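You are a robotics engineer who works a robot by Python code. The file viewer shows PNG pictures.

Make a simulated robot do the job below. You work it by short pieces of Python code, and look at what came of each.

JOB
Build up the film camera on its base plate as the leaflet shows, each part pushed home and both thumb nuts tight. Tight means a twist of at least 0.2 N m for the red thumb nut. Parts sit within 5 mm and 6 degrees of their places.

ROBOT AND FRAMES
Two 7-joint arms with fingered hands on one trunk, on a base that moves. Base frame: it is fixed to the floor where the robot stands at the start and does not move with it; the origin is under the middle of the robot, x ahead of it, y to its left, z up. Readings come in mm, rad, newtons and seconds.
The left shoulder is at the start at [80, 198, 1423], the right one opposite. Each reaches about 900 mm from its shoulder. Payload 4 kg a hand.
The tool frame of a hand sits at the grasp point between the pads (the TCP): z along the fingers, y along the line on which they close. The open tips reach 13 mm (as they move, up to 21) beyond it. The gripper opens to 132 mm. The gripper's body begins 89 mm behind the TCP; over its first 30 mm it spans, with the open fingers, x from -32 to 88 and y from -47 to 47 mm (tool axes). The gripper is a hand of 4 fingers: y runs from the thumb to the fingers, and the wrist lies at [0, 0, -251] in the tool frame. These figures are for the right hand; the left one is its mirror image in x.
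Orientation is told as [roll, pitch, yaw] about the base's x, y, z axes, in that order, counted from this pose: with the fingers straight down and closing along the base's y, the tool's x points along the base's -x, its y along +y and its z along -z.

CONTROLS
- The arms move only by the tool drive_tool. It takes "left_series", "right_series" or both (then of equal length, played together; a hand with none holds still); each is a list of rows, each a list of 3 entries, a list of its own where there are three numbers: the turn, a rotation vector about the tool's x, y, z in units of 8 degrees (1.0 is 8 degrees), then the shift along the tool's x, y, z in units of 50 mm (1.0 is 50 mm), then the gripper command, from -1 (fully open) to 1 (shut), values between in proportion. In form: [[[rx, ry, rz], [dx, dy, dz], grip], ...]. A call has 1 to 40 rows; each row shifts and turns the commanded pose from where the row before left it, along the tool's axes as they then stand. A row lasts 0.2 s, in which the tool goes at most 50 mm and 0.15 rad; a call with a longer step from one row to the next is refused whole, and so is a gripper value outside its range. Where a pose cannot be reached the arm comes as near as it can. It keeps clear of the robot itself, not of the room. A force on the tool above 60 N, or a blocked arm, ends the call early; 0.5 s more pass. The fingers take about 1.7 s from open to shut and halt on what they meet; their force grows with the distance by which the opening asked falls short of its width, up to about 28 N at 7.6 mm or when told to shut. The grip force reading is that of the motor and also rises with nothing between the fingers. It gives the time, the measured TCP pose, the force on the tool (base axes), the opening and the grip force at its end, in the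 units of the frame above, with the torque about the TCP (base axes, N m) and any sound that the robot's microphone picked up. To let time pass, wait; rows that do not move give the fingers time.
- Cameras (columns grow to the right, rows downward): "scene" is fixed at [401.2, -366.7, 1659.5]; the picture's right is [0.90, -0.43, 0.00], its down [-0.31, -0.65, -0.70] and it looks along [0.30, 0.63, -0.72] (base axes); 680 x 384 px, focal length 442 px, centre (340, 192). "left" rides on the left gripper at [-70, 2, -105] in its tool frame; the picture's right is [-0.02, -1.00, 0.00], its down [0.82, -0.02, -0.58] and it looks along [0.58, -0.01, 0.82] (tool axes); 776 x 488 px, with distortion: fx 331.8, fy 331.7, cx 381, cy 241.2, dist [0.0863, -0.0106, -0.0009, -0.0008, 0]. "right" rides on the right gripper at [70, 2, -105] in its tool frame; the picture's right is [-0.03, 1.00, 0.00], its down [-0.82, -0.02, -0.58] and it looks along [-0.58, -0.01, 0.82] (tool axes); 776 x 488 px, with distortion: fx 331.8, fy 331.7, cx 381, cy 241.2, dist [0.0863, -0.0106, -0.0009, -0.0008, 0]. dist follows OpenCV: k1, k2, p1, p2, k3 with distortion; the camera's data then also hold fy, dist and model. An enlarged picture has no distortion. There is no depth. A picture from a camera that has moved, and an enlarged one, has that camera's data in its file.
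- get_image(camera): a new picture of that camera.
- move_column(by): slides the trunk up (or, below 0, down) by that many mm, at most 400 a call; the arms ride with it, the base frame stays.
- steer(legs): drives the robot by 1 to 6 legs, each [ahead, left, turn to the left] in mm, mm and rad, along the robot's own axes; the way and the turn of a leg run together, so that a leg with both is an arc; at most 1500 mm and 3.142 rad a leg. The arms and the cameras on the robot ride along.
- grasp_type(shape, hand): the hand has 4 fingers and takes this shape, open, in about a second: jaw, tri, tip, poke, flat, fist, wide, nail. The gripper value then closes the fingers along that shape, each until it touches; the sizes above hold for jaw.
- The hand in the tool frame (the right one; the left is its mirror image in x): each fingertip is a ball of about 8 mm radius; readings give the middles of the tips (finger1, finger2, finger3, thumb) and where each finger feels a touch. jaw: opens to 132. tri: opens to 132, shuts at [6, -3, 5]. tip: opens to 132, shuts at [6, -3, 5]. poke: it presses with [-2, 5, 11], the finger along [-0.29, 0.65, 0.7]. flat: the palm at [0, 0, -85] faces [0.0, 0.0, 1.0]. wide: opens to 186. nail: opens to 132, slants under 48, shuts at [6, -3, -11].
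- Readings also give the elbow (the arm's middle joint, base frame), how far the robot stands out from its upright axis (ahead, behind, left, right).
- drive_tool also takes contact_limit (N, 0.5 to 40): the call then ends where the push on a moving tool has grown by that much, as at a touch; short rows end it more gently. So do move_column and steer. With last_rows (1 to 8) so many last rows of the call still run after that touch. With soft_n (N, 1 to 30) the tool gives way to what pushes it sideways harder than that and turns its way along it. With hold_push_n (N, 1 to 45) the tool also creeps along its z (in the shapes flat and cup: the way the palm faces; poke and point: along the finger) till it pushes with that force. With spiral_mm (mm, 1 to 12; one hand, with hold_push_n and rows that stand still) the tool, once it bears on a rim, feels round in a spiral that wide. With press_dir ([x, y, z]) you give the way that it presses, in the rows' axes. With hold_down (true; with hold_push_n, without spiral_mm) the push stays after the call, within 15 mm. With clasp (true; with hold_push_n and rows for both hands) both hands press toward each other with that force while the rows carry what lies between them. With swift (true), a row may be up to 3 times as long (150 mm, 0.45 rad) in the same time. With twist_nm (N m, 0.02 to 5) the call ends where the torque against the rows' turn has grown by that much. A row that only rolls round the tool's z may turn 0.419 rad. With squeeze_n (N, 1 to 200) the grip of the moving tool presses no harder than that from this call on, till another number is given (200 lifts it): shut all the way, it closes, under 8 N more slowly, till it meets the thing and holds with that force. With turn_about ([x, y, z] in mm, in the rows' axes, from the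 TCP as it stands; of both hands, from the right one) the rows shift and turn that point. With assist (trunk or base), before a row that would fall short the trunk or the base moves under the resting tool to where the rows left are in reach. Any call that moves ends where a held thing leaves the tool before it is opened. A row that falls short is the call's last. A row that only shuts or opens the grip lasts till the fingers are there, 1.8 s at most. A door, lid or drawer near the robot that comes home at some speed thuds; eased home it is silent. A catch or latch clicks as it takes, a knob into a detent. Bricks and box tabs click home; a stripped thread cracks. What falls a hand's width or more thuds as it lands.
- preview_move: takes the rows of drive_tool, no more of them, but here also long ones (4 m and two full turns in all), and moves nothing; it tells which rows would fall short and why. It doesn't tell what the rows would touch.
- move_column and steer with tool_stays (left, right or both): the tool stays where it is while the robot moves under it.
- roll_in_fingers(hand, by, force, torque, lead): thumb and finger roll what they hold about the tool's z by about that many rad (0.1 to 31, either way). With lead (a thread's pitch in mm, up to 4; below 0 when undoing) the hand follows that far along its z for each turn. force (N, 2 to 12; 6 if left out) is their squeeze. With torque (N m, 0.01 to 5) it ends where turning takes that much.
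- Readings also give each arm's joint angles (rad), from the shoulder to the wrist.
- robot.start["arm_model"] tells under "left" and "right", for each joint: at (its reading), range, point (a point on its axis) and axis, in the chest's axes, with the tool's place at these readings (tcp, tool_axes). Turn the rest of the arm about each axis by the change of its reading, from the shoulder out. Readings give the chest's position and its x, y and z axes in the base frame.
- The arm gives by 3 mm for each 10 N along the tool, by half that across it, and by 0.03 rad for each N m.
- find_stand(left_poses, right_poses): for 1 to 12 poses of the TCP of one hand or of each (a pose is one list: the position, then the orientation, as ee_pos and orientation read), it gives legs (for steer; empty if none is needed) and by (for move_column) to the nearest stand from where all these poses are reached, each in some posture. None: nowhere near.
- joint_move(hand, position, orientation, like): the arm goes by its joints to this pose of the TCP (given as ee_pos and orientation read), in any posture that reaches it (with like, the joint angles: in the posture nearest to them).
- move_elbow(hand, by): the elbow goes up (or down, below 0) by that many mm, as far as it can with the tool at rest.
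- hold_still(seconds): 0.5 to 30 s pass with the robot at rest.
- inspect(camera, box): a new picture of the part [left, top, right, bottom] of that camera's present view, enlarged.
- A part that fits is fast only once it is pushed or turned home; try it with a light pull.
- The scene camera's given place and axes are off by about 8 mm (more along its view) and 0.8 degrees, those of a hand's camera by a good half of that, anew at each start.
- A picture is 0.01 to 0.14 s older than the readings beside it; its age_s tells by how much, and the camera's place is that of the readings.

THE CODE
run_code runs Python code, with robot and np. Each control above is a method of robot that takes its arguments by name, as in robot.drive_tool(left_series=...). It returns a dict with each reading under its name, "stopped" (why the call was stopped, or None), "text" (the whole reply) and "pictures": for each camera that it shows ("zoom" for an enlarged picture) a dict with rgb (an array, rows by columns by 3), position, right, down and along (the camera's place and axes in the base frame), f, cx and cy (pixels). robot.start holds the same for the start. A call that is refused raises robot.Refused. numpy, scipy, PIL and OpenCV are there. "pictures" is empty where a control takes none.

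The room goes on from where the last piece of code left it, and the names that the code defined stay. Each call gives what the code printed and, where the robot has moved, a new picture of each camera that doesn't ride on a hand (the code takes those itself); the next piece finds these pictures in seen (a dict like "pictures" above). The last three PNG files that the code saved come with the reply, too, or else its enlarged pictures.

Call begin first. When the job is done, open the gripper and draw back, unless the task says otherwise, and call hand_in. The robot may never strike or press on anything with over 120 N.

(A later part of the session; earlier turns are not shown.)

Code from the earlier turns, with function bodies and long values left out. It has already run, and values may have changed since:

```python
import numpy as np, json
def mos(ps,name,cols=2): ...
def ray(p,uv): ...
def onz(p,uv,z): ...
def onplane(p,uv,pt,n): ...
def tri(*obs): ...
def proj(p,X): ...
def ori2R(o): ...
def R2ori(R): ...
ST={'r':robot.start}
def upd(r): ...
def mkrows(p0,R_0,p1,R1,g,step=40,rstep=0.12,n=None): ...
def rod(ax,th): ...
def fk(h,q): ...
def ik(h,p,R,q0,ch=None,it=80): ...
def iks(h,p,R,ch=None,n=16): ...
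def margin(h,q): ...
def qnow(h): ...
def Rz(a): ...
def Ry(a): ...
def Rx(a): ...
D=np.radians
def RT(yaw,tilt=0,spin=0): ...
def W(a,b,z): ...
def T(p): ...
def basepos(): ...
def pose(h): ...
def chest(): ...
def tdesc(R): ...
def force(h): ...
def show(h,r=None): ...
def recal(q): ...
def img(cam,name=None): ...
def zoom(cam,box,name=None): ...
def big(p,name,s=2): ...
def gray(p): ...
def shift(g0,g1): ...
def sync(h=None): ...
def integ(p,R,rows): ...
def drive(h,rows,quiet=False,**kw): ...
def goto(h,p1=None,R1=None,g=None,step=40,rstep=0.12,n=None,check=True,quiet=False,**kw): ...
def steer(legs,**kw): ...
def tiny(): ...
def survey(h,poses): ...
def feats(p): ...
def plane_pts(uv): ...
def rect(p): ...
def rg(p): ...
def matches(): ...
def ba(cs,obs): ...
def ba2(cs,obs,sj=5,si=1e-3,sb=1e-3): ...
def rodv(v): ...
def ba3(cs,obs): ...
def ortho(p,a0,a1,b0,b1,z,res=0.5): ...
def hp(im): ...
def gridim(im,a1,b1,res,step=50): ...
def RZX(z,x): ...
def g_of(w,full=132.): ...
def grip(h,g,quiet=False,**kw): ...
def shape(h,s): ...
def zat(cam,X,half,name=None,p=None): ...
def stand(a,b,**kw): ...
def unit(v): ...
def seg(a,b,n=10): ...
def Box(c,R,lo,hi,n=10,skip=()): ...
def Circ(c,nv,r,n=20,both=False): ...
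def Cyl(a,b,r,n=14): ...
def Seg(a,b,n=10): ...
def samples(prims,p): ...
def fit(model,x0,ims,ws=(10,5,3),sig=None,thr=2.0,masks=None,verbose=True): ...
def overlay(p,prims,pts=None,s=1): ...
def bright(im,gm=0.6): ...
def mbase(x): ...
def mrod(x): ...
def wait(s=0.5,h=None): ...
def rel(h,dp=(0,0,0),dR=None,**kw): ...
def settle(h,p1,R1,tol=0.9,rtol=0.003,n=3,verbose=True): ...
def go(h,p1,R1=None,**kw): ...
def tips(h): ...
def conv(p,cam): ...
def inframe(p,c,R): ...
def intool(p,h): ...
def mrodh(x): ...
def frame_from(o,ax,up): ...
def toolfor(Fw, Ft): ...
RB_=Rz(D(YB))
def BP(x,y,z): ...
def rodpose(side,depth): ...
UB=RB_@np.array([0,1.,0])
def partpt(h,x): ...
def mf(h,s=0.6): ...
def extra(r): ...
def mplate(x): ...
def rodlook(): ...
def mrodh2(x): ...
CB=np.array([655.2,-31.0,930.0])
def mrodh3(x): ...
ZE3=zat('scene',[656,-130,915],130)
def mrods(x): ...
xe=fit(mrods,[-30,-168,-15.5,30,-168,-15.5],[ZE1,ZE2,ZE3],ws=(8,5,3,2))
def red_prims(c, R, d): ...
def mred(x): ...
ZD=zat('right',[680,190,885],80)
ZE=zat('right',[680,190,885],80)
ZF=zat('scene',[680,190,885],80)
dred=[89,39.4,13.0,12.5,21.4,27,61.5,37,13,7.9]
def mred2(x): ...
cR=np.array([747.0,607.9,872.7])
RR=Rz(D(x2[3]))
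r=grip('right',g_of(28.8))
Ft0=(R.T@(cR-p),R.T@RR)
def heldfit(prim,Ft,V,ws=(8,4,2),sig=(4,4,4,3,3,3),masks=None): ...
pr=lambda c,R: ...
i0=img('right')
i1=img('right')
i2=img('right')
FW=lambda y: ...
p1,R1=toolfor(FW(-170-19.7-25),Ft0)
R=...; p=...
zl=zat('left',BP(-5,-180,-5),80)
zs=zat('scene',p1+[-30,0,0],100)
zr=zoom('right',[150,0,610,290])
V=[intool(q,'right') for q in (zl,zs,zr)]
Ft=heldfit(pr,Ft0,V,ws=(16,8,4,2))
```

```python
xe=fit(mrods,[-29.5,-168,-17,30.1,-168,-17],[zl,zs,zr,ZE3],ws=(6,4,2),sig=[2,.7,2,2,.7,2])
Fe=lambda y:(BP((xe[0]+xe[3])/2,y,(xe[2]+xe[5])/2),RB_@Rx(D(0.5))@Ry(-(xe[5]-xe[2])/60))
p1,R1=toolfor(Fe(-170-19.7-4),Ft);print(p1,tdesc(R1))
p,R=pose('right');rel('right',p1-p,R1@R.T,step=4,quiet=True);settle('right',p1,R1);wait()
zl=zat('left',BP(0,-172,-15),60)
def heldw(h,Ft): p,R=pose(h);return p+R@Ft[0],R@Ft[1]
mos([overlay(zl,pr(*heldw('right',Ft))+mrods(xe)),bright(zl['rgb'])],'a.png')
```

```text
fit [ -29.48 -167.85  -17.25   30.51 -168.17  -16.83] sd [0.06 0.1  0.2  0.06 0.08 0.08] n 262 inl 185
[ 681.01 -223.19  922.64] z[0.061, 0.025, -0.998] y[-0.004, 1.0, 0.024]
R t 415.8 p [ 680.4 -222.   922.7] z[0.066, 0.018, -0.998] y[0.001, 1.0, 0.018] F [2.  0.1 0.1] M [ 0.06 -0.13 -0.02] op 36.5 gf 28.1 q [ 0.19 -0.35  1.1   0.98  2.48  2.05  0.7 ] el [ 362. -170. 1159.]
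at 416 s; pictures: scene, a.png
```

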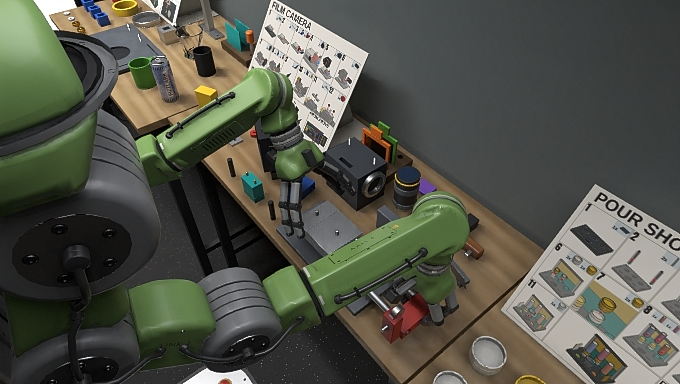

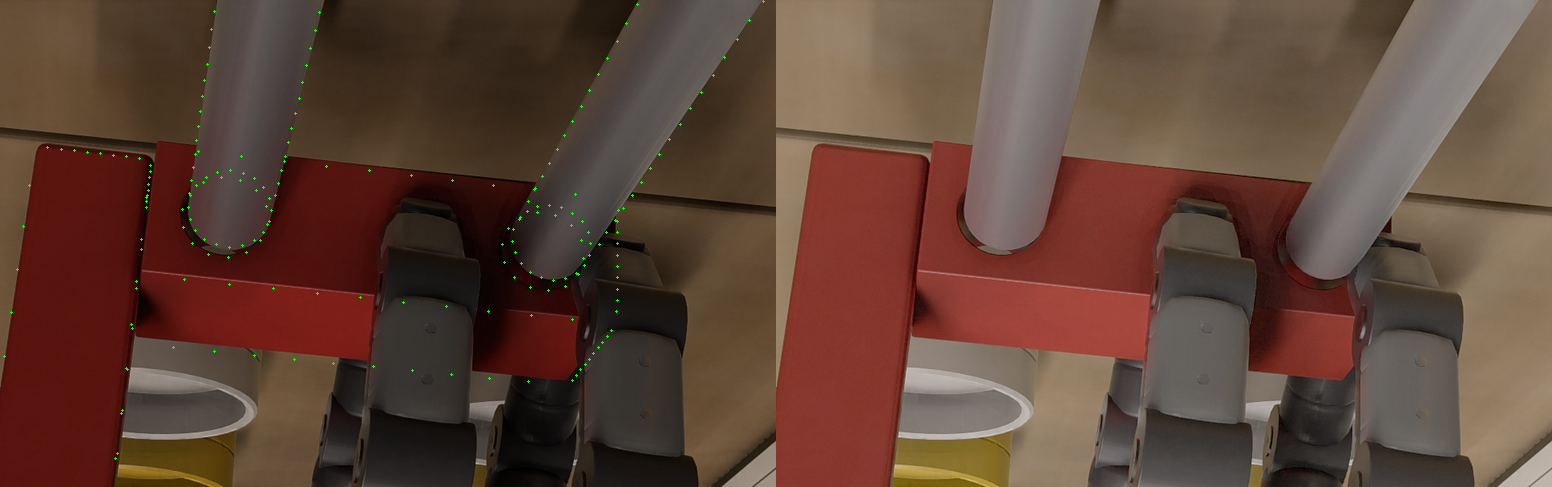

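```python
def heldB(h,Ft): 
    c,R=heldw(h,Ft);return RB_.T@(c-CB)
r=rel('right',UB*14+[0.3,0,0.6],contact_limit=6,step=2,check=False);print(heldB('right',Ft),mf('right'),ST['r'].get('right_touch'))
zl=zat('left',BP(0,-165,-15),60,'a.png')
```

```text
R t 418.3 p [ 681.  -208.7  921.9] z[0.063, 0.021, -0.998] y[-0.003, 1.0, 0.021] F [ 2.4 -1.3 -1.2] M [ 0.02 -0.07 -0.01] op 36.5 gf 28.1 q [ 0.15 -0.35  1.1   0.99  2.48  2.06  0.73] el [ 358. -167. 1163.] 
[   0.69 -179.2   -17.82] [ 2.32 -1.19 -0.55] [[18.0, 20.6, 4.3], [-17.1, 20.1, 3.4], [-18.3, -20.5, 4.9], [19.2, -20.4, 4.4]]
at 419 s; pictures: scene, a.png
```

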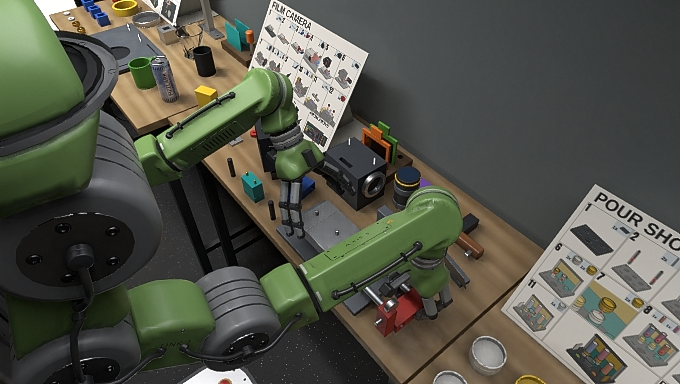

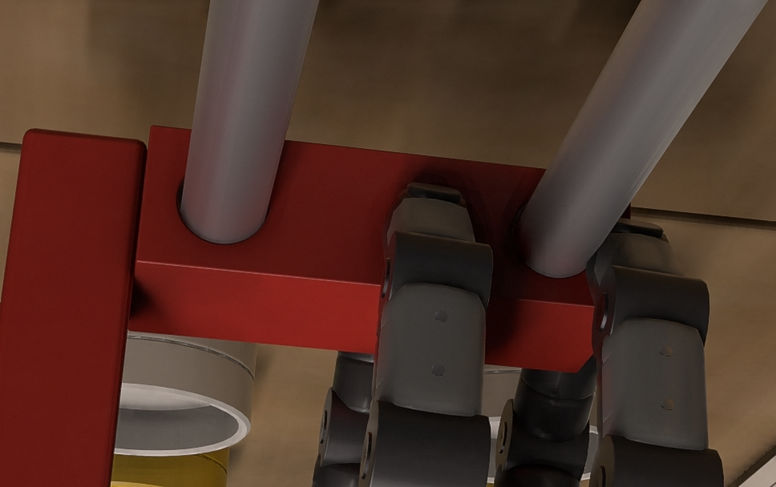

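```python
rel('left',[-10,60,60],quiet=True)
for i in range(6):
    y=heldB('right',Ft)[1]
    if y>-72:break
    d=min(22,-70-y)
    r=rel('right',UB*d+[0.25,0,0.25],contact_limit=7,step=4,check=False,quiet=True);print(heldB('right',Ft),force('right'),T(r['right_wrist_torque']))
    if r['stopped']:break
wait()
zl=zat('left',BP(0,-70,-15),110,'a.png')
```

```text
[   0.46 -159.26  -17.21] [ 2.28 -2.92  2.  ] [-0.03 -0.11 -0.03]
[   1.83 -134.61  -16.47] [ 3.02 -1.97 -0.9 ] [-0.05 -0.17  0.  ]
[   0.47 -113.8   -15.09] [ 2.17 -2.07  0.  ] [-0.05 -0.14  0.05]
[  2.06 -89.88 -16.17] [ 0.4  -1.74 -0.2 ] [-0.04 -0.08 -0.01]
[  1.03 -70.19 -15.47] [ 1.2  -1.42 -1.6 ] [-0.03 -0.11  0.  ]
at 428 s; pictures: scene, a.png
```

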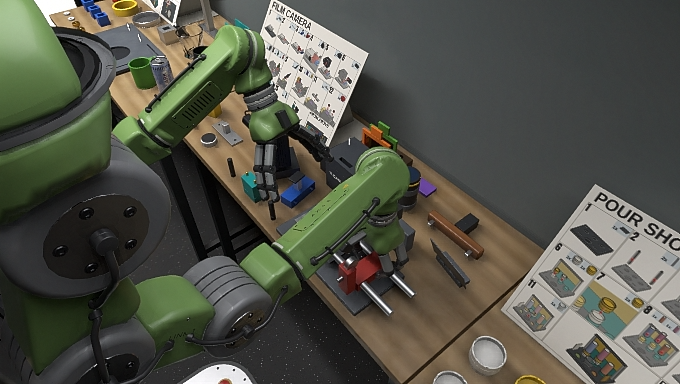

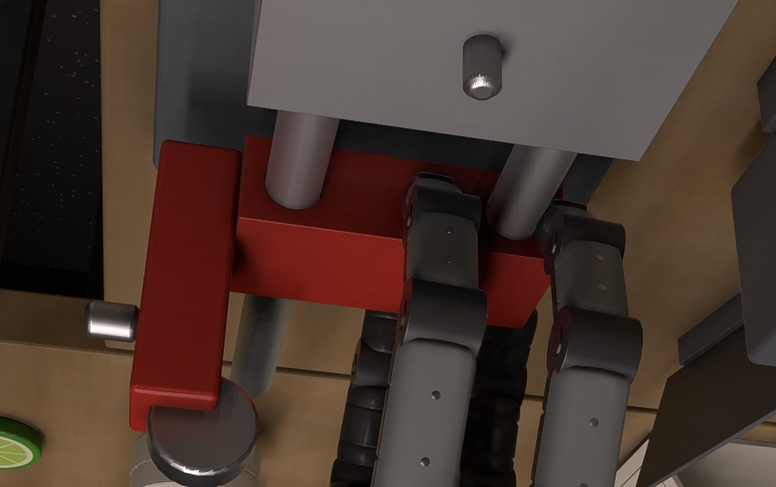

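```python
grip('right',g_of(52),squeeze_n=200);sync('right')
rel('right',[0,0,25],step=8,quiet=True);rel('right',[0,-5,75],step=20,quiet=True)
goto('right',BP(0,-150,80),RT(90.5,0,0),g=g_of(3),quiet=True)
go('right',BP(0,-135,-3),RT(90.5,0,0),step=15)
r=rel('right',UB*85+[0,0,0.5],contact_limit=8,step=5);print(partpt('right',[-26,0,5]),mf('right'))
zl=zat('left',BP(0,-30,-5),90,'a.png')
```

```text
R t 429.5 p [680.5 -99.5 924.3] z[0.06, 0.019, -0.998] y[-0.005, 1.0, 0.019] F [1.2 0.1 0.6] M [ 0.02 -0.03  0.06] op 54.1 gf 0.1 q [-0.13 -0.34  1.06  1.03  2.46  2.06  1.  ] el [ 360. -145. 1158.] 
R t 438.9 p [ 656.2 -166.2  928.6] z[0.003, 0.001, -1.0] y[-1.0, -0.01, -0.003] F [-0.5  0.3 -0.3] M [ 0.01 -0.01  0.  ] op 2.7 gf 0.0 q [ 0.04 -0.46  1.24  0.93  2.42  2.1  -0.76] el [ 345. -156. 1176.] 
R t 442.9 p [655.1 -95.1 928.8] z[0.006, -0.004, -1.0] y[-1.0, -0.008, -0.006] F [ 0.3 -4.5  0.7] M [-0.   -0.02 -0.03] op 3.3 gf 0.0 q [-0.16 -0.43  1.2   0.95  2.41  2.12 -0.58] el [ 349. -146. 1172.] STOP stopped in row 17 (right hand): the force on the tool changed by as much as was asked; the commanded pose now lies on the row's line, as far along as the tool got
[ -0.64 -38.13  -6.3 ] [-0.39 -3.39  0.75]
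at 444 s; pictures: scene, a.png
```

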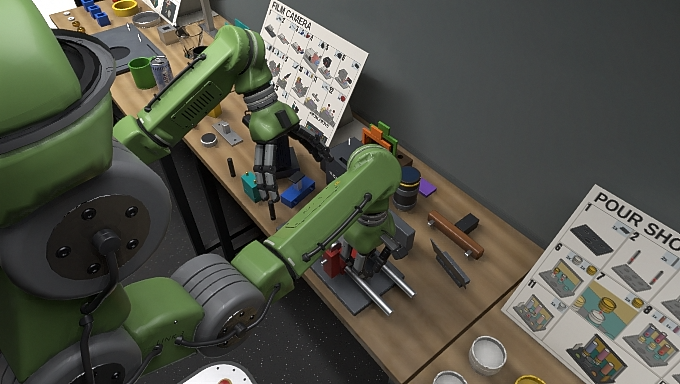

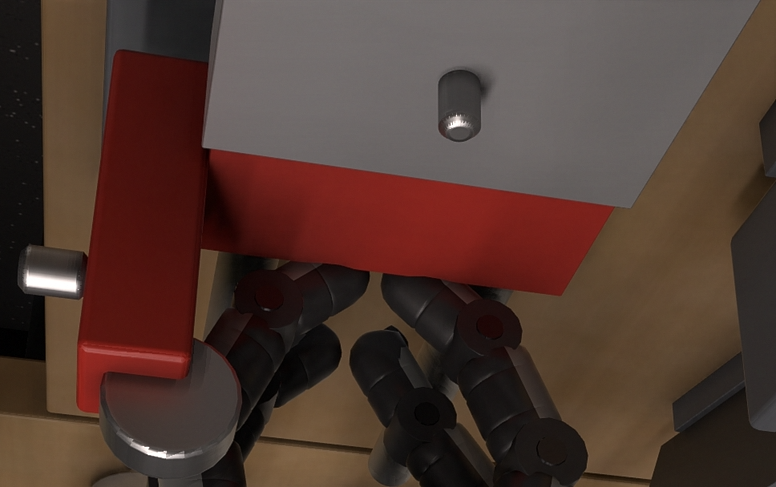

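```python
rel('right',-UB*20,quiet=True,step=10);rel('right',[0,0,110],quiet=True)
def blue_prims(c,R,d):
    L,Wd,Ht,Hb,pl,pw,pt,hr=d;c=np.array(c,float)
    o=[Box(c,R,[-L/2,-Wd/2,-Hb],[L/2,Wd/2,Ht],10),Box(c,R,[-pl/2,-pw/2,pt-5],[pl/2,pw/2,pt],6)]
    for s in (-30,30):
        for f in (-1,1): o.append(Circ(c+R@[s,f*Wd/2,0],R@[0,f,0],hr,14))
    return o
c1=tri((ZE,(534,650-487)),(ZF,(1087-776,738-487)));c2=tri((ZE,(117,751-487)),(ZF,(1227-776,617-487)));c3=tri((ZE,(564,799-487)),(ZF,(1019-776,699-487)))
print(c1,c2,c3,tri((ZE,(417,800-487)),(ZF,(1118-776,622-487))))
def mblue(x): return blue_prims(x[:3],Rz(D(x[3])),x[4:])
cc=(c2[0]+c3[0])/2;yw=np.degrees(np.arctan2(*(c2[0]-c1[0])[[1,0]]))
xbl=fit(mblue,[cc[0],cc[1],872.7,yw,88.5,np.linalg.norm(c3[0]-c1[0]),13,12.5,36,20,48,7.9],[ZD,ZE,ZF],ws=(14,8,4,2),sig=[5,5,.3,5,5,5,2,2,5,5,5,.3])
print('antenna',onz(ZF,(975-776,840-487),860),'top',onplane(ZF,(961-776,739-487),onz(ZF,(975-776,840-487),860),[1,0,0]))
print('teal',[onz(ZF,uv,860) for uv in [(870-776,747-487),(925-776,717-487),(803-776,680-487)]],'matte',onz(ZF,(970-776,608-487),860),'body',onz(ZF,(1296-776,632-487),860))
mos([overlay(q,mblue(xbl)) for q in (ZE,ZF)],'a.png')
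```

```text
(array([651.53, 171.23, 887.02]), [1.06, 1.06]) (array([736.21, 192.49, 885.28]), [0.39, 0.39]) (array([643.13, 206.93, 885.11]), [0.55, 0.55]) (array([676.39, 180.09, 929.39]), [0.75, 0.75])
fit [689.77 199.77 872.62  13.36  87.91  35.36  13.14  12.44  35.12  22.37  52.97   8.04] sd [0.03 0.04 0.14 0.06 0.07 0.1  0.15 0.17 0.07 0.08 0.16 0.07] n 386 inl 310
antenna [598.66 173.93 860.  ] top [598.66 171.52 921.01]
teal [array([591.85, 242.76, 860.  ]), array([618.31, 243.21, 860.  ]), array([589.48, 292.98, 860.  ])] matte [667.3  286.15 860.  ] body [768.33 187.79 860.  ]
at 446 s; pictures: scene, a.png
```

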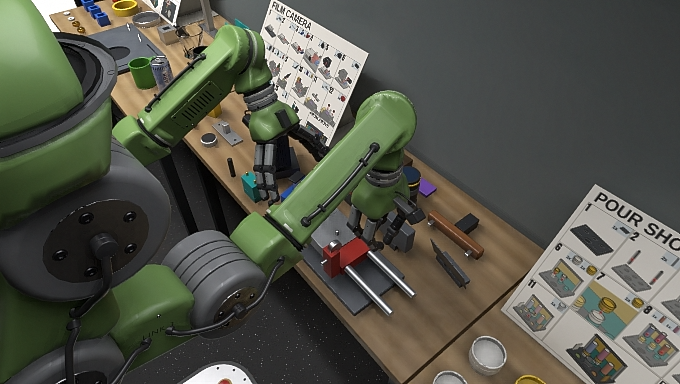

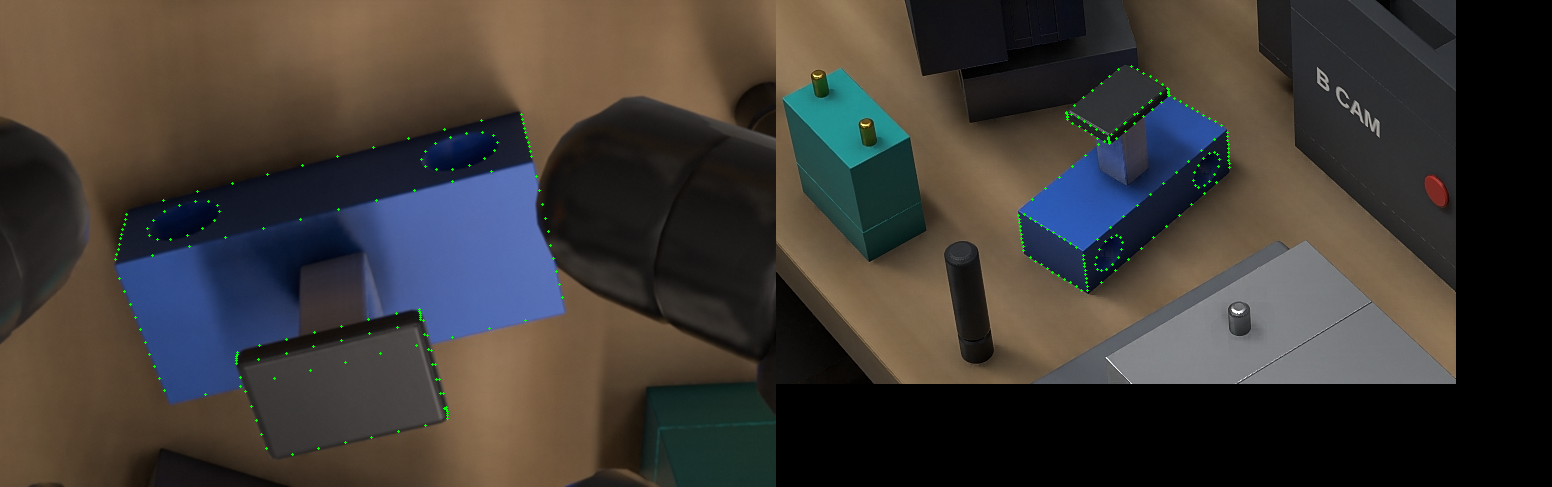

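```python
goto('left',[680,200,1130],RT(-60,25,150),quiet=True)
goto('left',[730,300,1150],RT(-20,25,70),quiet=True)
goto('left',[760,330,1180],RT(0,40,0),quiet=True);wait()
M1=zat('left',[700,310,950],130);M2=zat('scene',[700,310,940],140)
mos([bright(M1['rgb']),bright(M2['rgb'])],'a.png')
```

```text
at 456 s; pictures: scene, a.png
```

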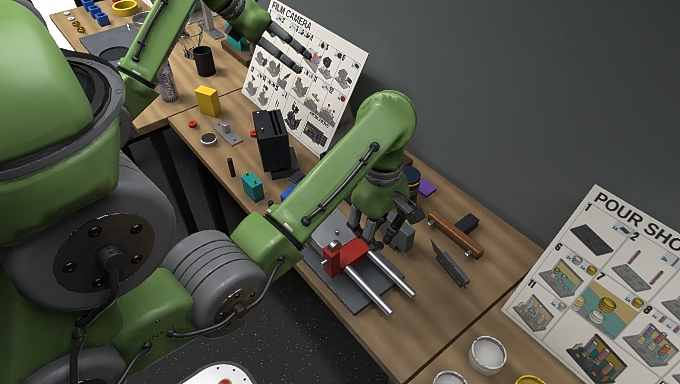

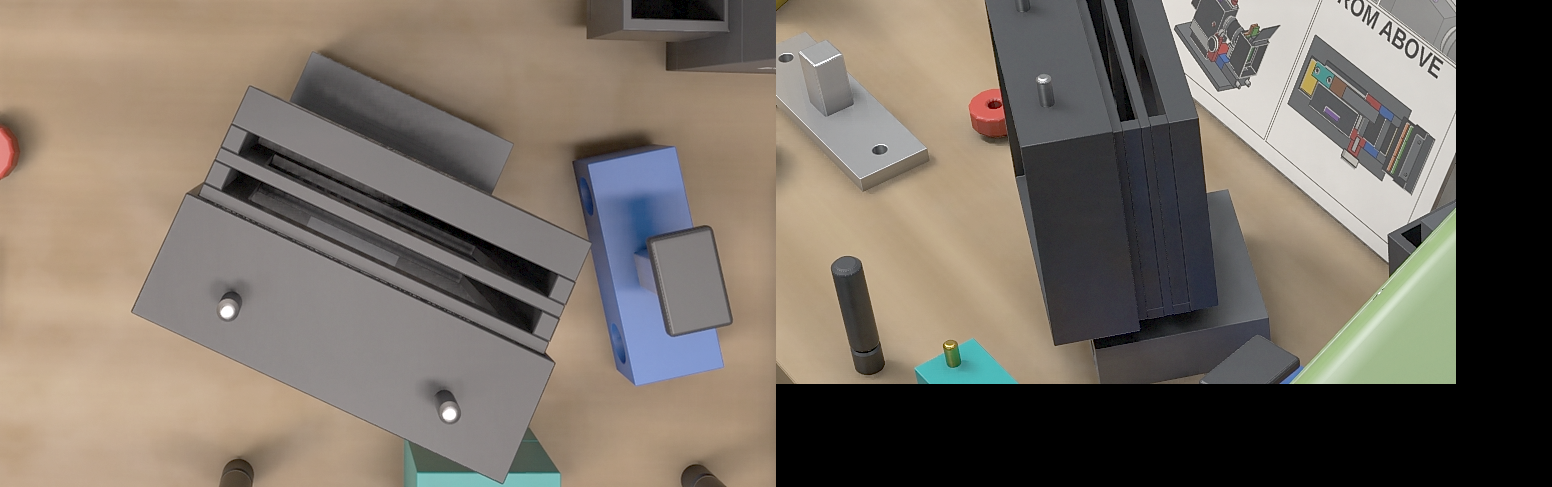

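```python
for n_,u1,u2 in [('hood front R',(503,483),(1023,147)),('hood back R',(554,362),(1114,133)),('rear R',(591,243),(1196,119)),('pin',(449,412),(1043,79)),('foot rear R',(513,144),(1270,317)),('foot rear L',(315,52),(1227,190))]:
    print(n_,tri((M1,u1),(M2,(u2[0]-776,u2[1]))))
cB=np.array([689.8,199.8,872.7]);RBl=Rz(D(13.4));dblue=[88,35.6,13.1,12.5,35.1,22.4,53,8]
pb=lambda c,R:blue_prims(c,R,dblue)
goto('right',[690,40,1080],RT(100,0,0),g=g_of(99),quiet=True)
stand(195,240)
Rg=RT(103.4,0,0);pg=cB+[0,0,8]
go('right',pg+[0,0,130],Rg);wait()
zr=zoom('right',[200,0,560,226],'a.png')
```

```text
hood front R (array([ 645.99,  280.8 , 1008.87]), [1.15, 1.15])
hood back R (array([ 678.51,  267.29, 1007.85]), [1.14, 1.14])
rear R (array([ 710.38,  257.25, 1005.17]), [0.47, 0.47])
pin (array([ 667.51,  297.83, 1020.81]), [0.79, 0.79])
foot rear R (array([734.75, 256.82, 885.5 ]), [1.5, 1.5])
foot rear L (array([767.76, 336.78, 885.99]), [0.79, 0.79])
base [194.59 235.34  -0.42] None chest [ 197.09  242.25 1404.9 ]
R t 463.6 p [ 690.   199.8 1013.4] z[-0.005, 0.004, -1.0] y[-0.972, -0.234, 0.004] F [-0.2  0.4 -0.1] M [ 0.03 -0.02  0.01] op 97.5 gf 0.0 q [-0.37 -0.15  1.27  0.76  2.22  2.42 -0.8 ] el [ 404.   92. 1206.]
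at 464 s; pictures: scene, a.png
```

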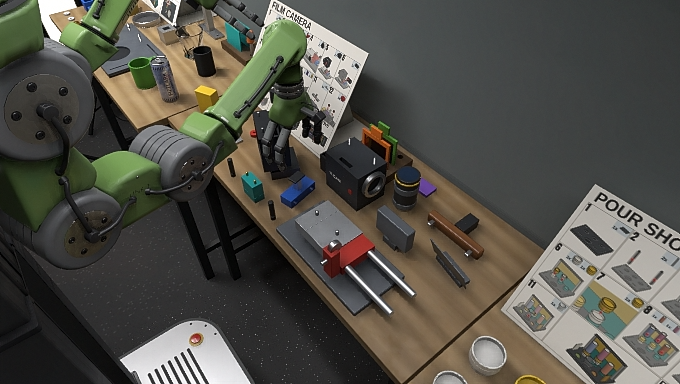

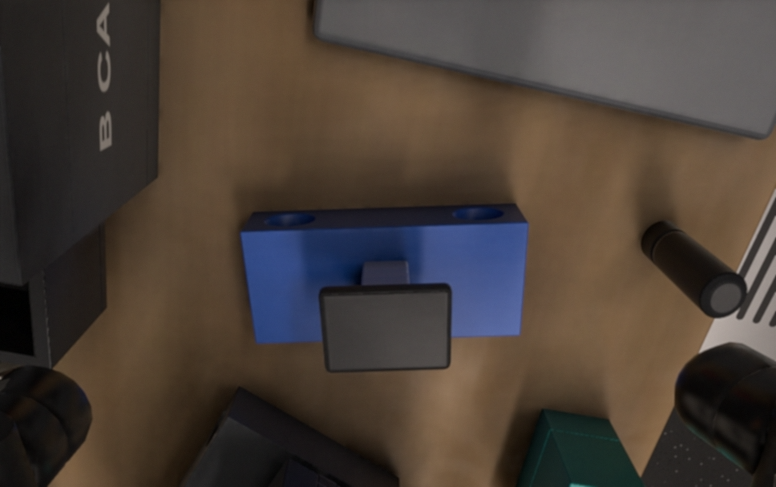

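```python
x=fit(lambda x:pb(x[:3],Rz(D(x[3]))),[*cB,13.4],[zr,ZE,ZF],ws=(5,3,2))
Rg=RT(103.4,10,0);pg=cB+[0,0,3.5]-Rg[:,2]*5
go('right',pg+[0,0,110],Rg)
r=rel('right',[0,0,-75],contact_limit=4,step=10);assert not r['stopped']
settle('right',pg+[0,0,35],Rg);wait()
zr=zoom('right',[160,40,600,316]);zs=zat('scene',pg+[0,0,50],130)
x=fit(lambda x:pb(x[:3],Rz(D(x[3]))),[*cB,13.4],[zr],ws=(5,3,2),sig=[3,3,.1,2])
mos([overlay(zr,pb(cB,RBl)),zs],'a.png')
```

```text
fit [689.69 199.94 872.54  13.37] sd [0.03 0.05 0.09 0.06] n 450 inl 348
R t 466.7 p [689.7 199.5 991.5] z[-0.042, 0.17, -0.985] y[-0.972, -0.234, 0.001] F [-0.8 -0.4 -0.7] M [ 0.03 -0.02  0.  ] op 97.5 gf 0.1 q [-0.27 -0.15  1.17  0.83  2.47  2.33 -0.78] el [ 403.   75. 1192.] 
R t 470.1 p [691.  200.7 916.5] z[-0.042, 0.17, -0.985] y[-0.972, -0.234, 0.001] F [ 0.3 -0.4 -0.5] M [-0.02 -0.01 -0.03] op 97.5 gf 0.1 q [-0.28 -0.09  0.94  0.84  2.62  2.07 -0.65] el [ 399.   76. 1165.] 
R t 471.9 p [691.  198.2 915. ] z[-0.039, 0.166, -0.985] y[-0.974, -0.226, 0.001] F [ 0.4  0.3 -0.2] M [-0.01  0.02  0.  ] op 97.5 gf 0.0 q [-0.27 -0.1   0.94  0.84  2.61  2.07 -0.64] el [ 401.   77. 1164.] 
fit [689.47 200.5  872.55  13.34] sd [0.04 0.06 0.08 0.1 ] n 138 inl 97
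at 472 s; pictures: scene, a.png
```

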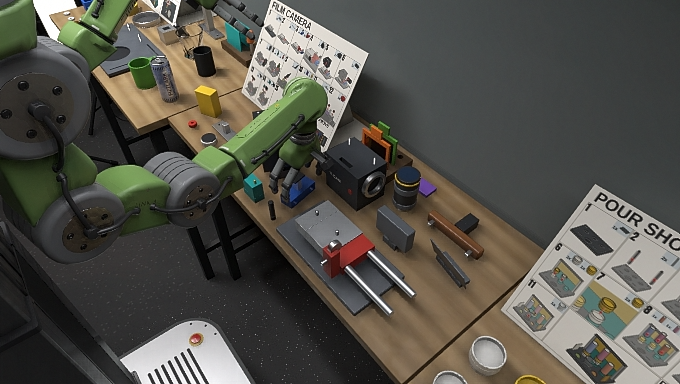

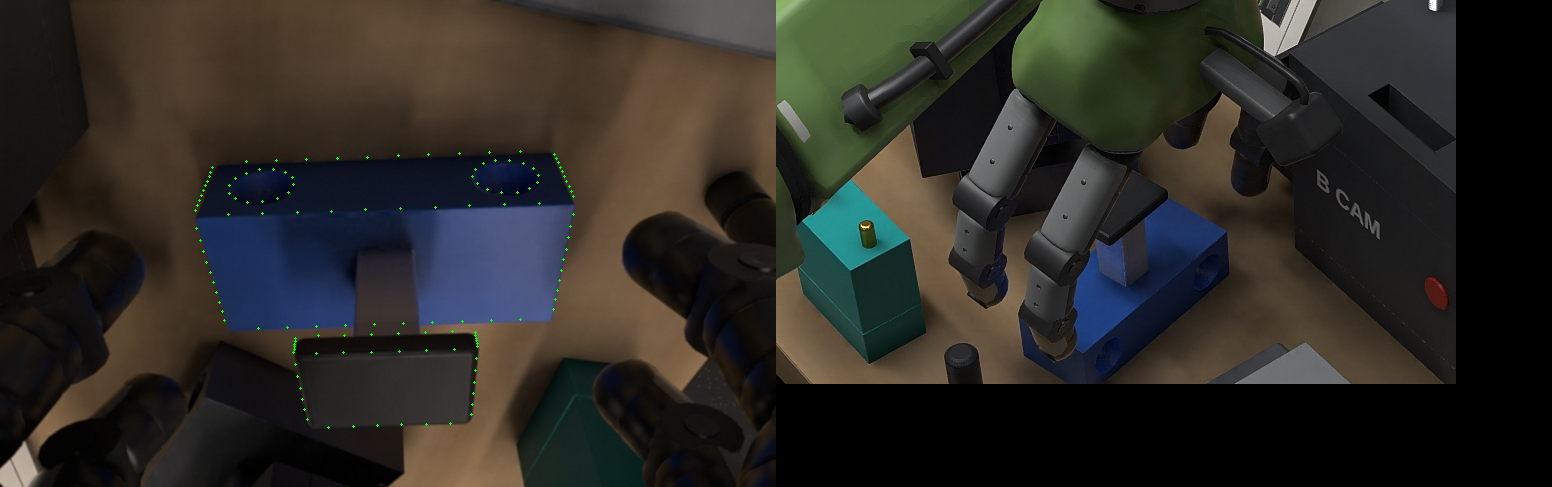

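```python
pg=np.array([689.6,200.2,876.2])-Rg[:,2]*5
r=rel('right',pg+[0,0,1]-pose('right')[0],contact_limit=4,step=6);assert not r['stopped']
settle('right',pg,Rg,tol=0.7,n=4)
grip('right',g_of(92),quiet=True)
r=grip('right',g_of(82));print(r.get('right_touch'),r['right_fingertips'])
wait();p,R=pose('right');Ft0=(R.T@(cB-p),R.T@RBl)
img('right','a.png')
```

```text
R t 474.1 p [690.  199.7 883. ] z[-0.039, 0.166, -0.985] y[-0.974, -0.226, 0.001] F [ 0.2  0.5 -0.1] M [-0.01  0.03  0.01] op 97.5 gf 0.1 q [-0.28 -0.06  0.85  0.82  2.67  1.96 -0.59] el [ 403.   76. 1153.] 
R t 475.8 p [689.1 200.  881.8] z[-0.037, 0.167, -0.985] y[-0.974, -0.225, -0.002] F [-0.2  1.   0. ] M [-0.02 -0.01  0.  ] op 97.5 gf 0.0 q [-0.28 -0.06  0.85  0.83  2.68  1.96 -0.59] el [ 401.   75. 1153.] 
R t 478.0 p [689.4 200.  882. ] z[-0.035, 0.168, -0.985] y[-0.974, -0.226, -0.004] F [-0.6  0.6  1. ] M [-0.07  0.06  0.01] op 68.5 gf 8.1 q [-0.28 -0.06  0.85  0.83  2.68  1.96 -0.59] el [ 401.   75. 1153.] 
[[18.1, 50.1, 4.9], [-13.1, 29.4, -3.1], [-16.0, -36.9, 4.7], [19.0, -39.3, 4.5]] [[18.4, 53.6, 4.9], [-18.5, 22.5, 2.4], [-18.1, -41.6, 5.0], [18.6, -43.2, 5.0]]
at 479 s; pictures: scene, a.png
```

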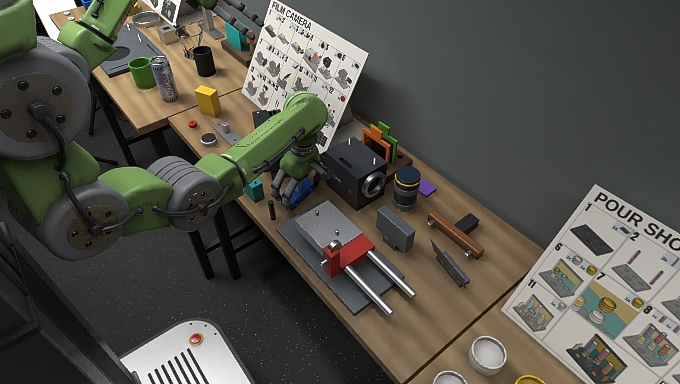

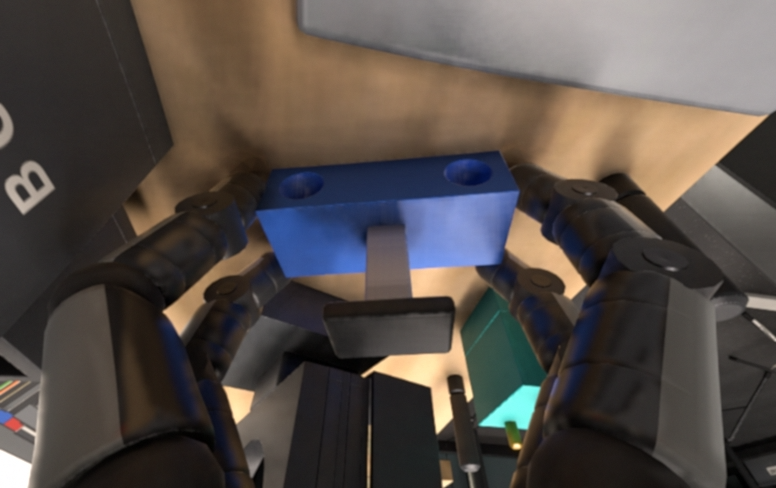

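```python
r=rel('right',[-2,-10,0.5],Rz(D(-8)),contact_limit=5,step=2,rstep=0.02)
grip('right',g_of(99));sync('right')
r=rel('right',[0,0,60],contact_limit=5,step=10);wait()
zr=zoom('right',[160,20,600,296]);zs=zat('scene',pg+[0,0,20],130)
x=fit(lambda x:pb(x[:3],Rz(D(x[3]))),[688,189,872.6,5],[zr],ws=(30,20,10,5,3,2),sig=[8,8,.1,6])
mos([overlay(zr,pb(x[:3],Rz(D(x[3])))),overlay(zs,pb(x[:3],Rz(D(x[3]))))],'a.png')
```

```text
R t 480.4 p [687.6 189.4 882.6] z[-0.018, 0.169, -0.985] y[-0.996, -0.084, 0.004] F [-0.4 -0.1  0.2] M [-0.04  0.03  0.  ] op 78.7 gf 3.7 q [-0.26 -0.1   0.85  0.87  2.67  1.95 -0.46] el [ 394.   72. 1150.] 
R t 481.8 p [687.7 189.6 883. ] z[-0.019, 0.169, -0.985] y[-0.996, -0.086, 0.004] F [ 0.3 -0.8 -0.7] M [-0.03 -0.01 -0.03] op 97.2 gf 0.0 q [-0.26 -0.1   0.85  0.88  2.67  1.95 -0.47] el [ 394.   72. 1150.] 
R t 484.7 p [688.3 189.2 942.2] z[-0.018, 0.169, -0.985] y[-0.996, -0.086, 0.003] F [0.7 0.  0.3] M [ 0.02 -0.    0.02] op 97.3 gf 0.0 q [-0.26 -0.16  1.01  0.91  2.56  2.16 -0.56] el [ 394.   70. 1165.] 
fit [685.08 186.74 872.65  10.47] sd [0.04 0.06 0.08 0.1 ] n 139 inl 112
at 485 s; pictures: scene, a.png
```

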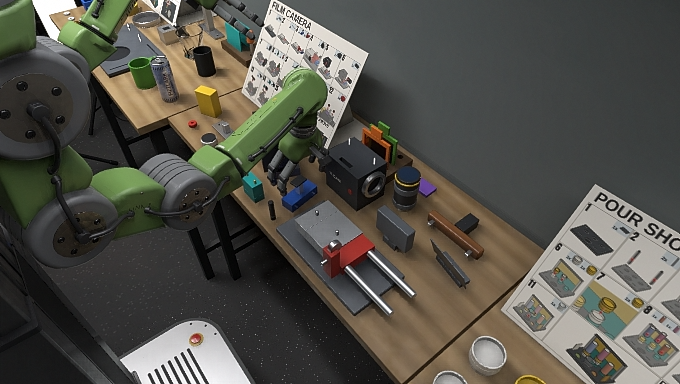

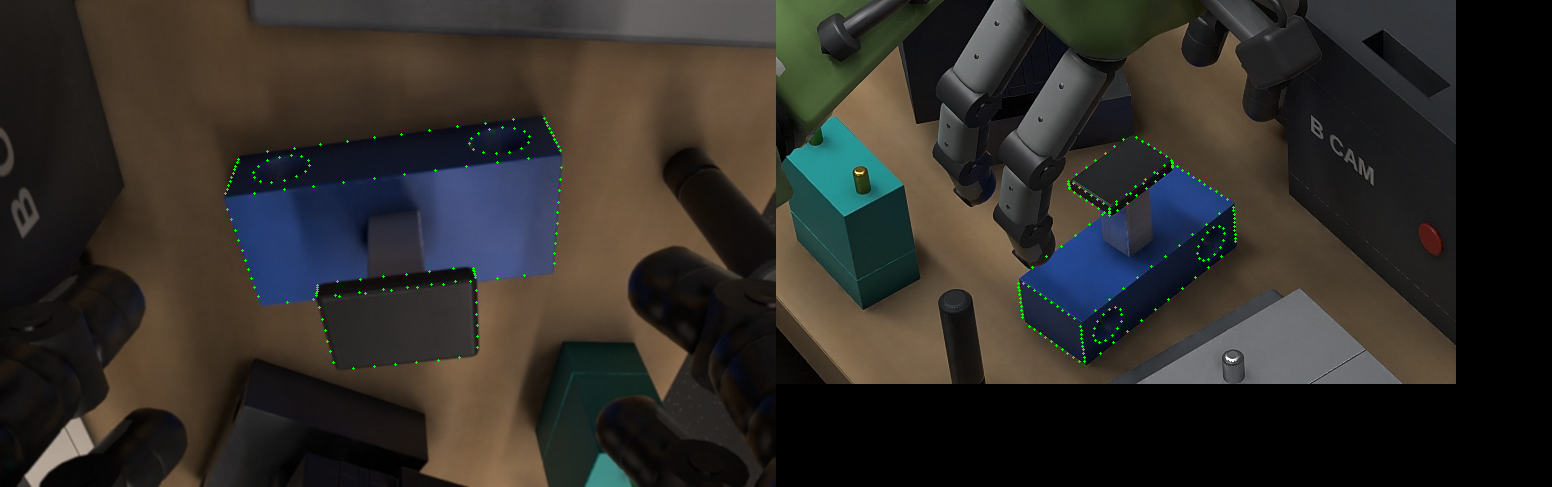

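```python
cB=np.array([685.1,186.7,872.7]);RBl=Rz(D(10.47))
Rg=RT(10.47,-5,0);pg=cB+RBl@[-42.0,0,8.7]-Rg@[18,0,5]
rel('right',[0,-10,90],quiet=True)
goto('right',pg+[0,-5,150],Rg,g=g_of(51),quiet=True)
go('right',pg+[0,0,60],Rg);wait()
zr=zoom('right',[160,0,600,276])
x=fit(lambda x:pb(x[:3],Rz(D(x[3]))),[*cB,10.47],[zr],ws=(8,5,3,2),sig=[3,3,.1,2])
r=rel('right',[0,0,-58],contact_limit=3,step=6);assert not r['stopped']
settle('right',pg,Rg,tol=0.7,n=4);wait()
zr2=zoom('right',[160,60,600,336]);zs=zat('scene',pg+[0,0,20],130)
x=fit(lambda x:pb(x[:3],Rz(D(x[3]))),[*cB,10.47],[zr2],ws=(8,5,3,2),sig=[3,3,.1,2])
p,R=pose('right');print(RBl.T@(p+R@[18,0,5]-x[:3]))
mos([overlay(zr2,pb(cB,RBl)),zs],'a.png')
```

```text
R t 492.3 p [662.4 182.5 944.6] z[-0.089, -0.01, -0.996] y[-0.174, 0.985, 0.006] F [-0.1  0.2 -0.6] M [-0.01  0.   -0.01] op 51.2 gf 0.0 q [-0.35 -0.11  0.92  0.97  2.26  2.38  0.84] el [ 394.   81. 1166.] 
fit [686.57 186.87 872.7   10.53] sd [0.06 0.06 0.1  0.13] n 91 inl 80
R t 495.5 p [662.7 184.3 887.2] z[-0.089, -0.01, -0.996] y[-0.174, 0.985, 0.006] F [ 0.5  1.  -0.3] M [-0.01 -0.03  0.03] op 51.2 gf 0.1 q [-0.35 -0.04  0.73  0.97  2.4   2.17  0.98] el [ 393.   83. 1149.] 
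R t 497.7 p [662.4 182.9 886.3] z[-0.091, -0.019, -0.996] y[-0.185, 0.983, -0.002] F [-0.1  0.   0.1] M [0.   0.   0.03] op 51.2 gf 0.2 q [-0.35 -0.03  0.72  0.96  2.4   2.16  0.98] el [ 394.   86. 1148.] 
fit [686.15 186.2  872.77  10.51] sd [0.06 0.07 0.08 0.14] n 77 inl 65
[-42.23   0.05   9.79]
at 498 s; pictures: scene, a.png
```

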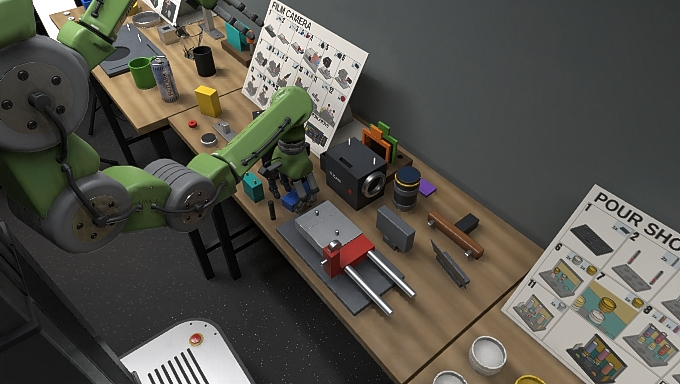

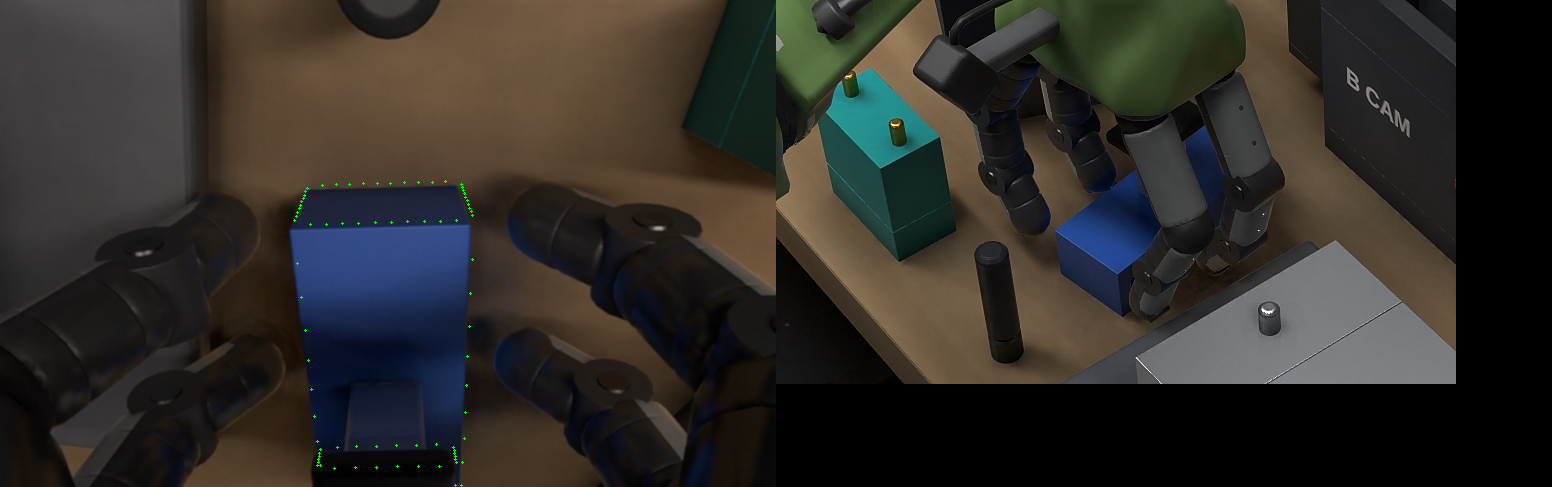

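```python
rel('right',[0.3,0,-1.2],check=False)
cB=x[:3].copy();RBl=Rz(D(x[3]))
grip('right',g_of(40),quiet=True)
r=grip('right',g_of(29));print(r.get('right_touch'))
tch=r.get('right_touch')
if all(t is not None and abs(abs(t[1])-18)<3 for t in tch):
    r=grip('right',g_of(25));print(r.get('right_touch'))
    wait();p,R=pose('right');Ft0=(R.T@(cB-p),R.T@RBl);print(Ft0[0])
    rel('right',[0,0,30],step=8,contact_limit=6);print(mf('right'),ST['r'].get('right_touch'))
zoom('right',[160,60,600,336],'a.png')
```

```text
R t 498.6 p [664.8 182.1 884.1] z[-0.091, -0.019, -0.996] y[-0.185, 0.983, -0.002] F [ 0.6 -0.   0.3] M [ 0.01 -0.02 -0.02] op 51.2 gf 0.0 q [-0.35 -0.03  0.72  0.96  2.4   2.15  0.98] el [ 396.   83. 1149.] 
R t 500.6 p [664.6 181.9 883.9] z[-0.091, -0.019, -0.996] y[-0.185, 0.983, -0.002] F [-0.7  0.2  0.1] M [-0.02 -0.03  0.01] op 33.2 gf 15.8 q [-0.35 -0.03  0.72  0.96  2.4   2.15  0.98] el [ 397.   82. 1148.] 
[[17.6, 18.1, 5.0], [-18.3, 17.8, 3.9], [-18.6, -18.0, 5.1], [17.3, -18.4, 3.7]]
R t 501.2 p [664.7 181.9 883.7] z[-0.091, -0.019, -0.996] y[-0.185, 0.983, -0.002] F [-0.5  0.  -0.4] M [ 0.    0.   -0.02] op 32.9 gf 28.2 q [-0.35 -0.03  0.72  0.96  2.4   2.15  0.98] el [ 397.   82. 1148.] 
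[[19.1, 18.5, 4.1], [-17.8, 18.6, 4.0], [-18.2, -18.4, 4.5], [18.3, -18.8, 4.2]]
[-22.74   0.2    8.86]
R t 503.4 p [663.1 181.9 913.9] z[-0.091, -0.019, -0.996] y[-0.185, 0.983, -0.002] F [ 0.8 -0.3 -2.1] M [ 0.    0.02 -0.01] op 33.2 gf 27.6 q [-0.35 -0.07  0.81  0.98  2.33  2.28  0.9 ] el [ 393.   82. 1156.] 
[-0.19 -0.03 -1.48] [[18.1, 19.3, 4.6], [-17.6, 18.1, 3.9], [-18.1, -18.2, 3.9], [16.8, -18.1, 3.8]]
at 504 s; pictures: scene, a.png
```

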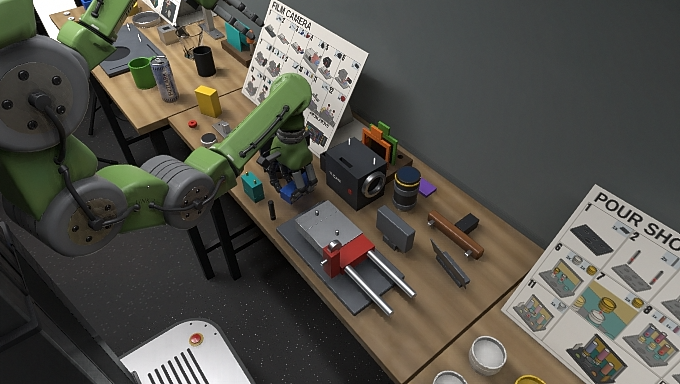

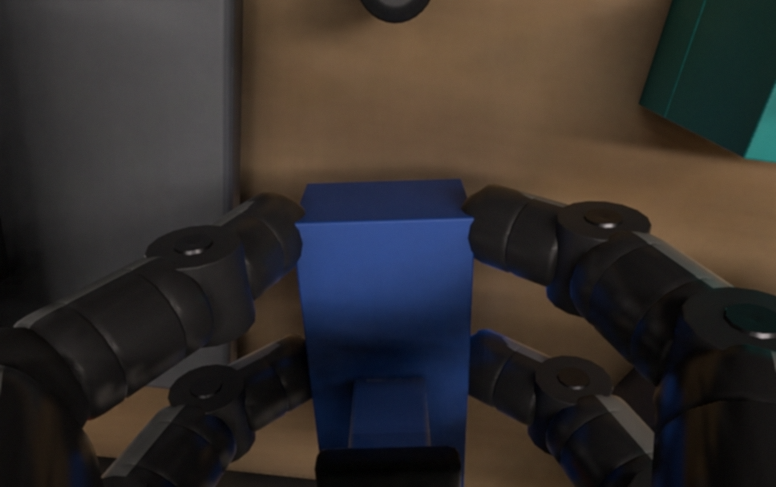

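```python
r=rel('right',[0,0,-31],step=4,contact_limit=4,check=False)
grip('right',g_of(46),quiet=True)
def servo(h,errfn,tol=0.6,n=7,gain=0.6):
    for i in range(n):
        wait(0.5);e=errfn();print('  err',e.round(2))
        if np.abs(e).max()<tol: return True
        if i<n-1:
            r=rel(h,e*gain,check=False,quiet=True,step=10)
            if r['stopped']:return False
    return False
def errb():
    global x
    z=zoom('right',[160,60,600,336]);x=fit(lambda x:pb(x[:3],Rz(D(x[3]))),[*cB[:2],872.7,10.47],[z],ws=(12,6,3,2),sig=[3,3,.05,2],verbose=False)
    p,R=pose('right');return x[:3]+Rz(D(x[3]))@[-42.2,0,8.8]-(p+R@[18,0,5])
print(servo('right',errb,0.7))
tiny()
```

```text
R t 505.9 p [663.8 184.  883.5] z[-0.091, -0.019, -0.996] y[-0.185, 0.983, -0.002] F [0.8 0.1 0. ] M [ 0.02 -0.01  0.01] op 33.2 gf 28.0 q [-0.35 -0.02  0.71  0.96  2.4   2.16  0.98] el [ 395.   86. 1149.] 
  err [-1.3  -0.57  1.53]
  err [ 1.32 -0.05  1.81]
  err [-2.75  0.77  1.27]
  err [-1.1   0.2   0.51]
  err [-1.1   0.19  0.51]
  err [ 0.87 -0.46 -1.69]
  err [-0.59  1.11  0.96]
False
at 514 s; pictures: scene, t.png
```

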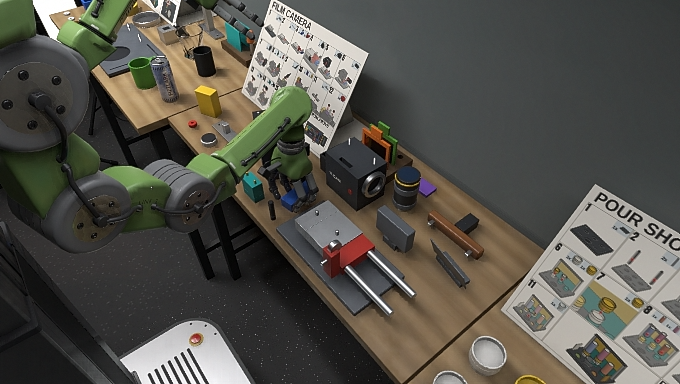

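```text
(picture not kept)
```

```python
cB=x[:3].copy();RBl=Rz(D(x[3]))
r=grip('right',g_of(29));tch=r.get('right_touch');print(tch)
assert all(t is not None and abs(abs(t[1])-18)<3 for t in tch)
r=grip('right',g_of(25),quiet=True)
wait();p,R=pose('right');Ft0=(R.T@(cB-p),R.T@RBl);print(Ft0[0])
r=rel('right',[0,0,70],step=10,contact_limit=6);assert not r['stopped']
rel('right',[0,-20,100],quiet=True)
stand(195,40)
p1,R1=toolfor(Fe(-170-18-30),Ft0);print(p1,tdesc(R1))
goto('right',p1+[0,0,130],R1,quiet=True)
goto('right',p1+[0,0,30],R1,quiet=True)
goto('left',[730,200,1150],RT(-20,25,70),quiet=True)
goto('left',[680,110,1090],RT(-60,25,150),quiet=True)
goto('left',[660,30,1025],RT(-88,25,180))
go('right',p1,R1,step=10);wait()
zl=zat('left',BP(0,-190,-5),70);zs=zat('scene',p1+[20,0,0],100);zr=zoom('right',[150,100,610,390])
V=[intool(q,'right') for q in (zl,zs,zr)]
Ft=heldfit(pb,Ft0,V,ws=(16,8,4,2))
mos([overlay(zl,mrods(xe)+pb(*heldw('right',Ft))),overlay(V[1],pb(*Ft))],'a.png')
```

```text
R t 515.0 p [661.5 183.2 883.5] z[-0.091, -0.019, -0.996] y[-0.185, 0.983, -0.002] F [-0.7 -0.6 -0.3] M [0.   0.01 0.01] op 33.9 gf 18.5 q [-0.35 -0.04  0.71  0.97  2.4   2.16  0.98] el [ 393.   86. 1145.] 
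[[17.8, 17.9, 4.4], [-18.2, 18.1, 3.6], [-18.9, -17.5, 4.6], [17.9, -18.3, 4.5]]
[-24.35   1.13   8.56]
R t 519.3 p [661.5 182.9 955.9] z[-0.089, -0.019, -0.996] y[-0.185, 0.983, -0.002] F [-0.3 -1.1 -2.1] M [0.   0.02 0.  ] op 33.3 gf 27.5 q [-0.35 -0.12  0.94  0.98  2.23  2.42  0.81] el [ 391.   86. 1171.] 
base [195.67  49.27   0.09] None chest [ 199.32   51.17 1432.7 ]
[ 634.3  -250.46  923.57] z[-0.086, 0.006, -0.996] y[-0.012, 1.0, 0.007]
L t 536.2 p [ 659.8   27.8 1026.2] z[0.011, -0.422, -0.906] y[-1.0, -0.027, 0.001] F [ 0.4 -0.2 -0.3] M [-0.03 -0.01 -0.02] op 131.9 gf 0.1 q [-0.28 -0.14  0.81  1.4   1.38 -2.44 -1.71] el [ 382.  208. 1142.] 
R t 538.7 p [ 633.6 -249.1  924.4] z[-0.087, 0.008, -0.996] y[-0.014, 1.0, 0.009] F [-0.3 -0.2 -1. ] M [-0.01  0.04 -0.01] op 33.3 gf 27.6 q [ 0.26 -0.35  1.11  0.97  2.3   2.27  0.48] el [ 357. -175. 1162.] 
fit [-1.31 -2.48  1.12 -0.06  0.43 -0.  ] sd [0.04 0.05 0.05 0.09 0.06 0.09] n 250 inl 157
at 539 s; pictures: scene, a.png
```

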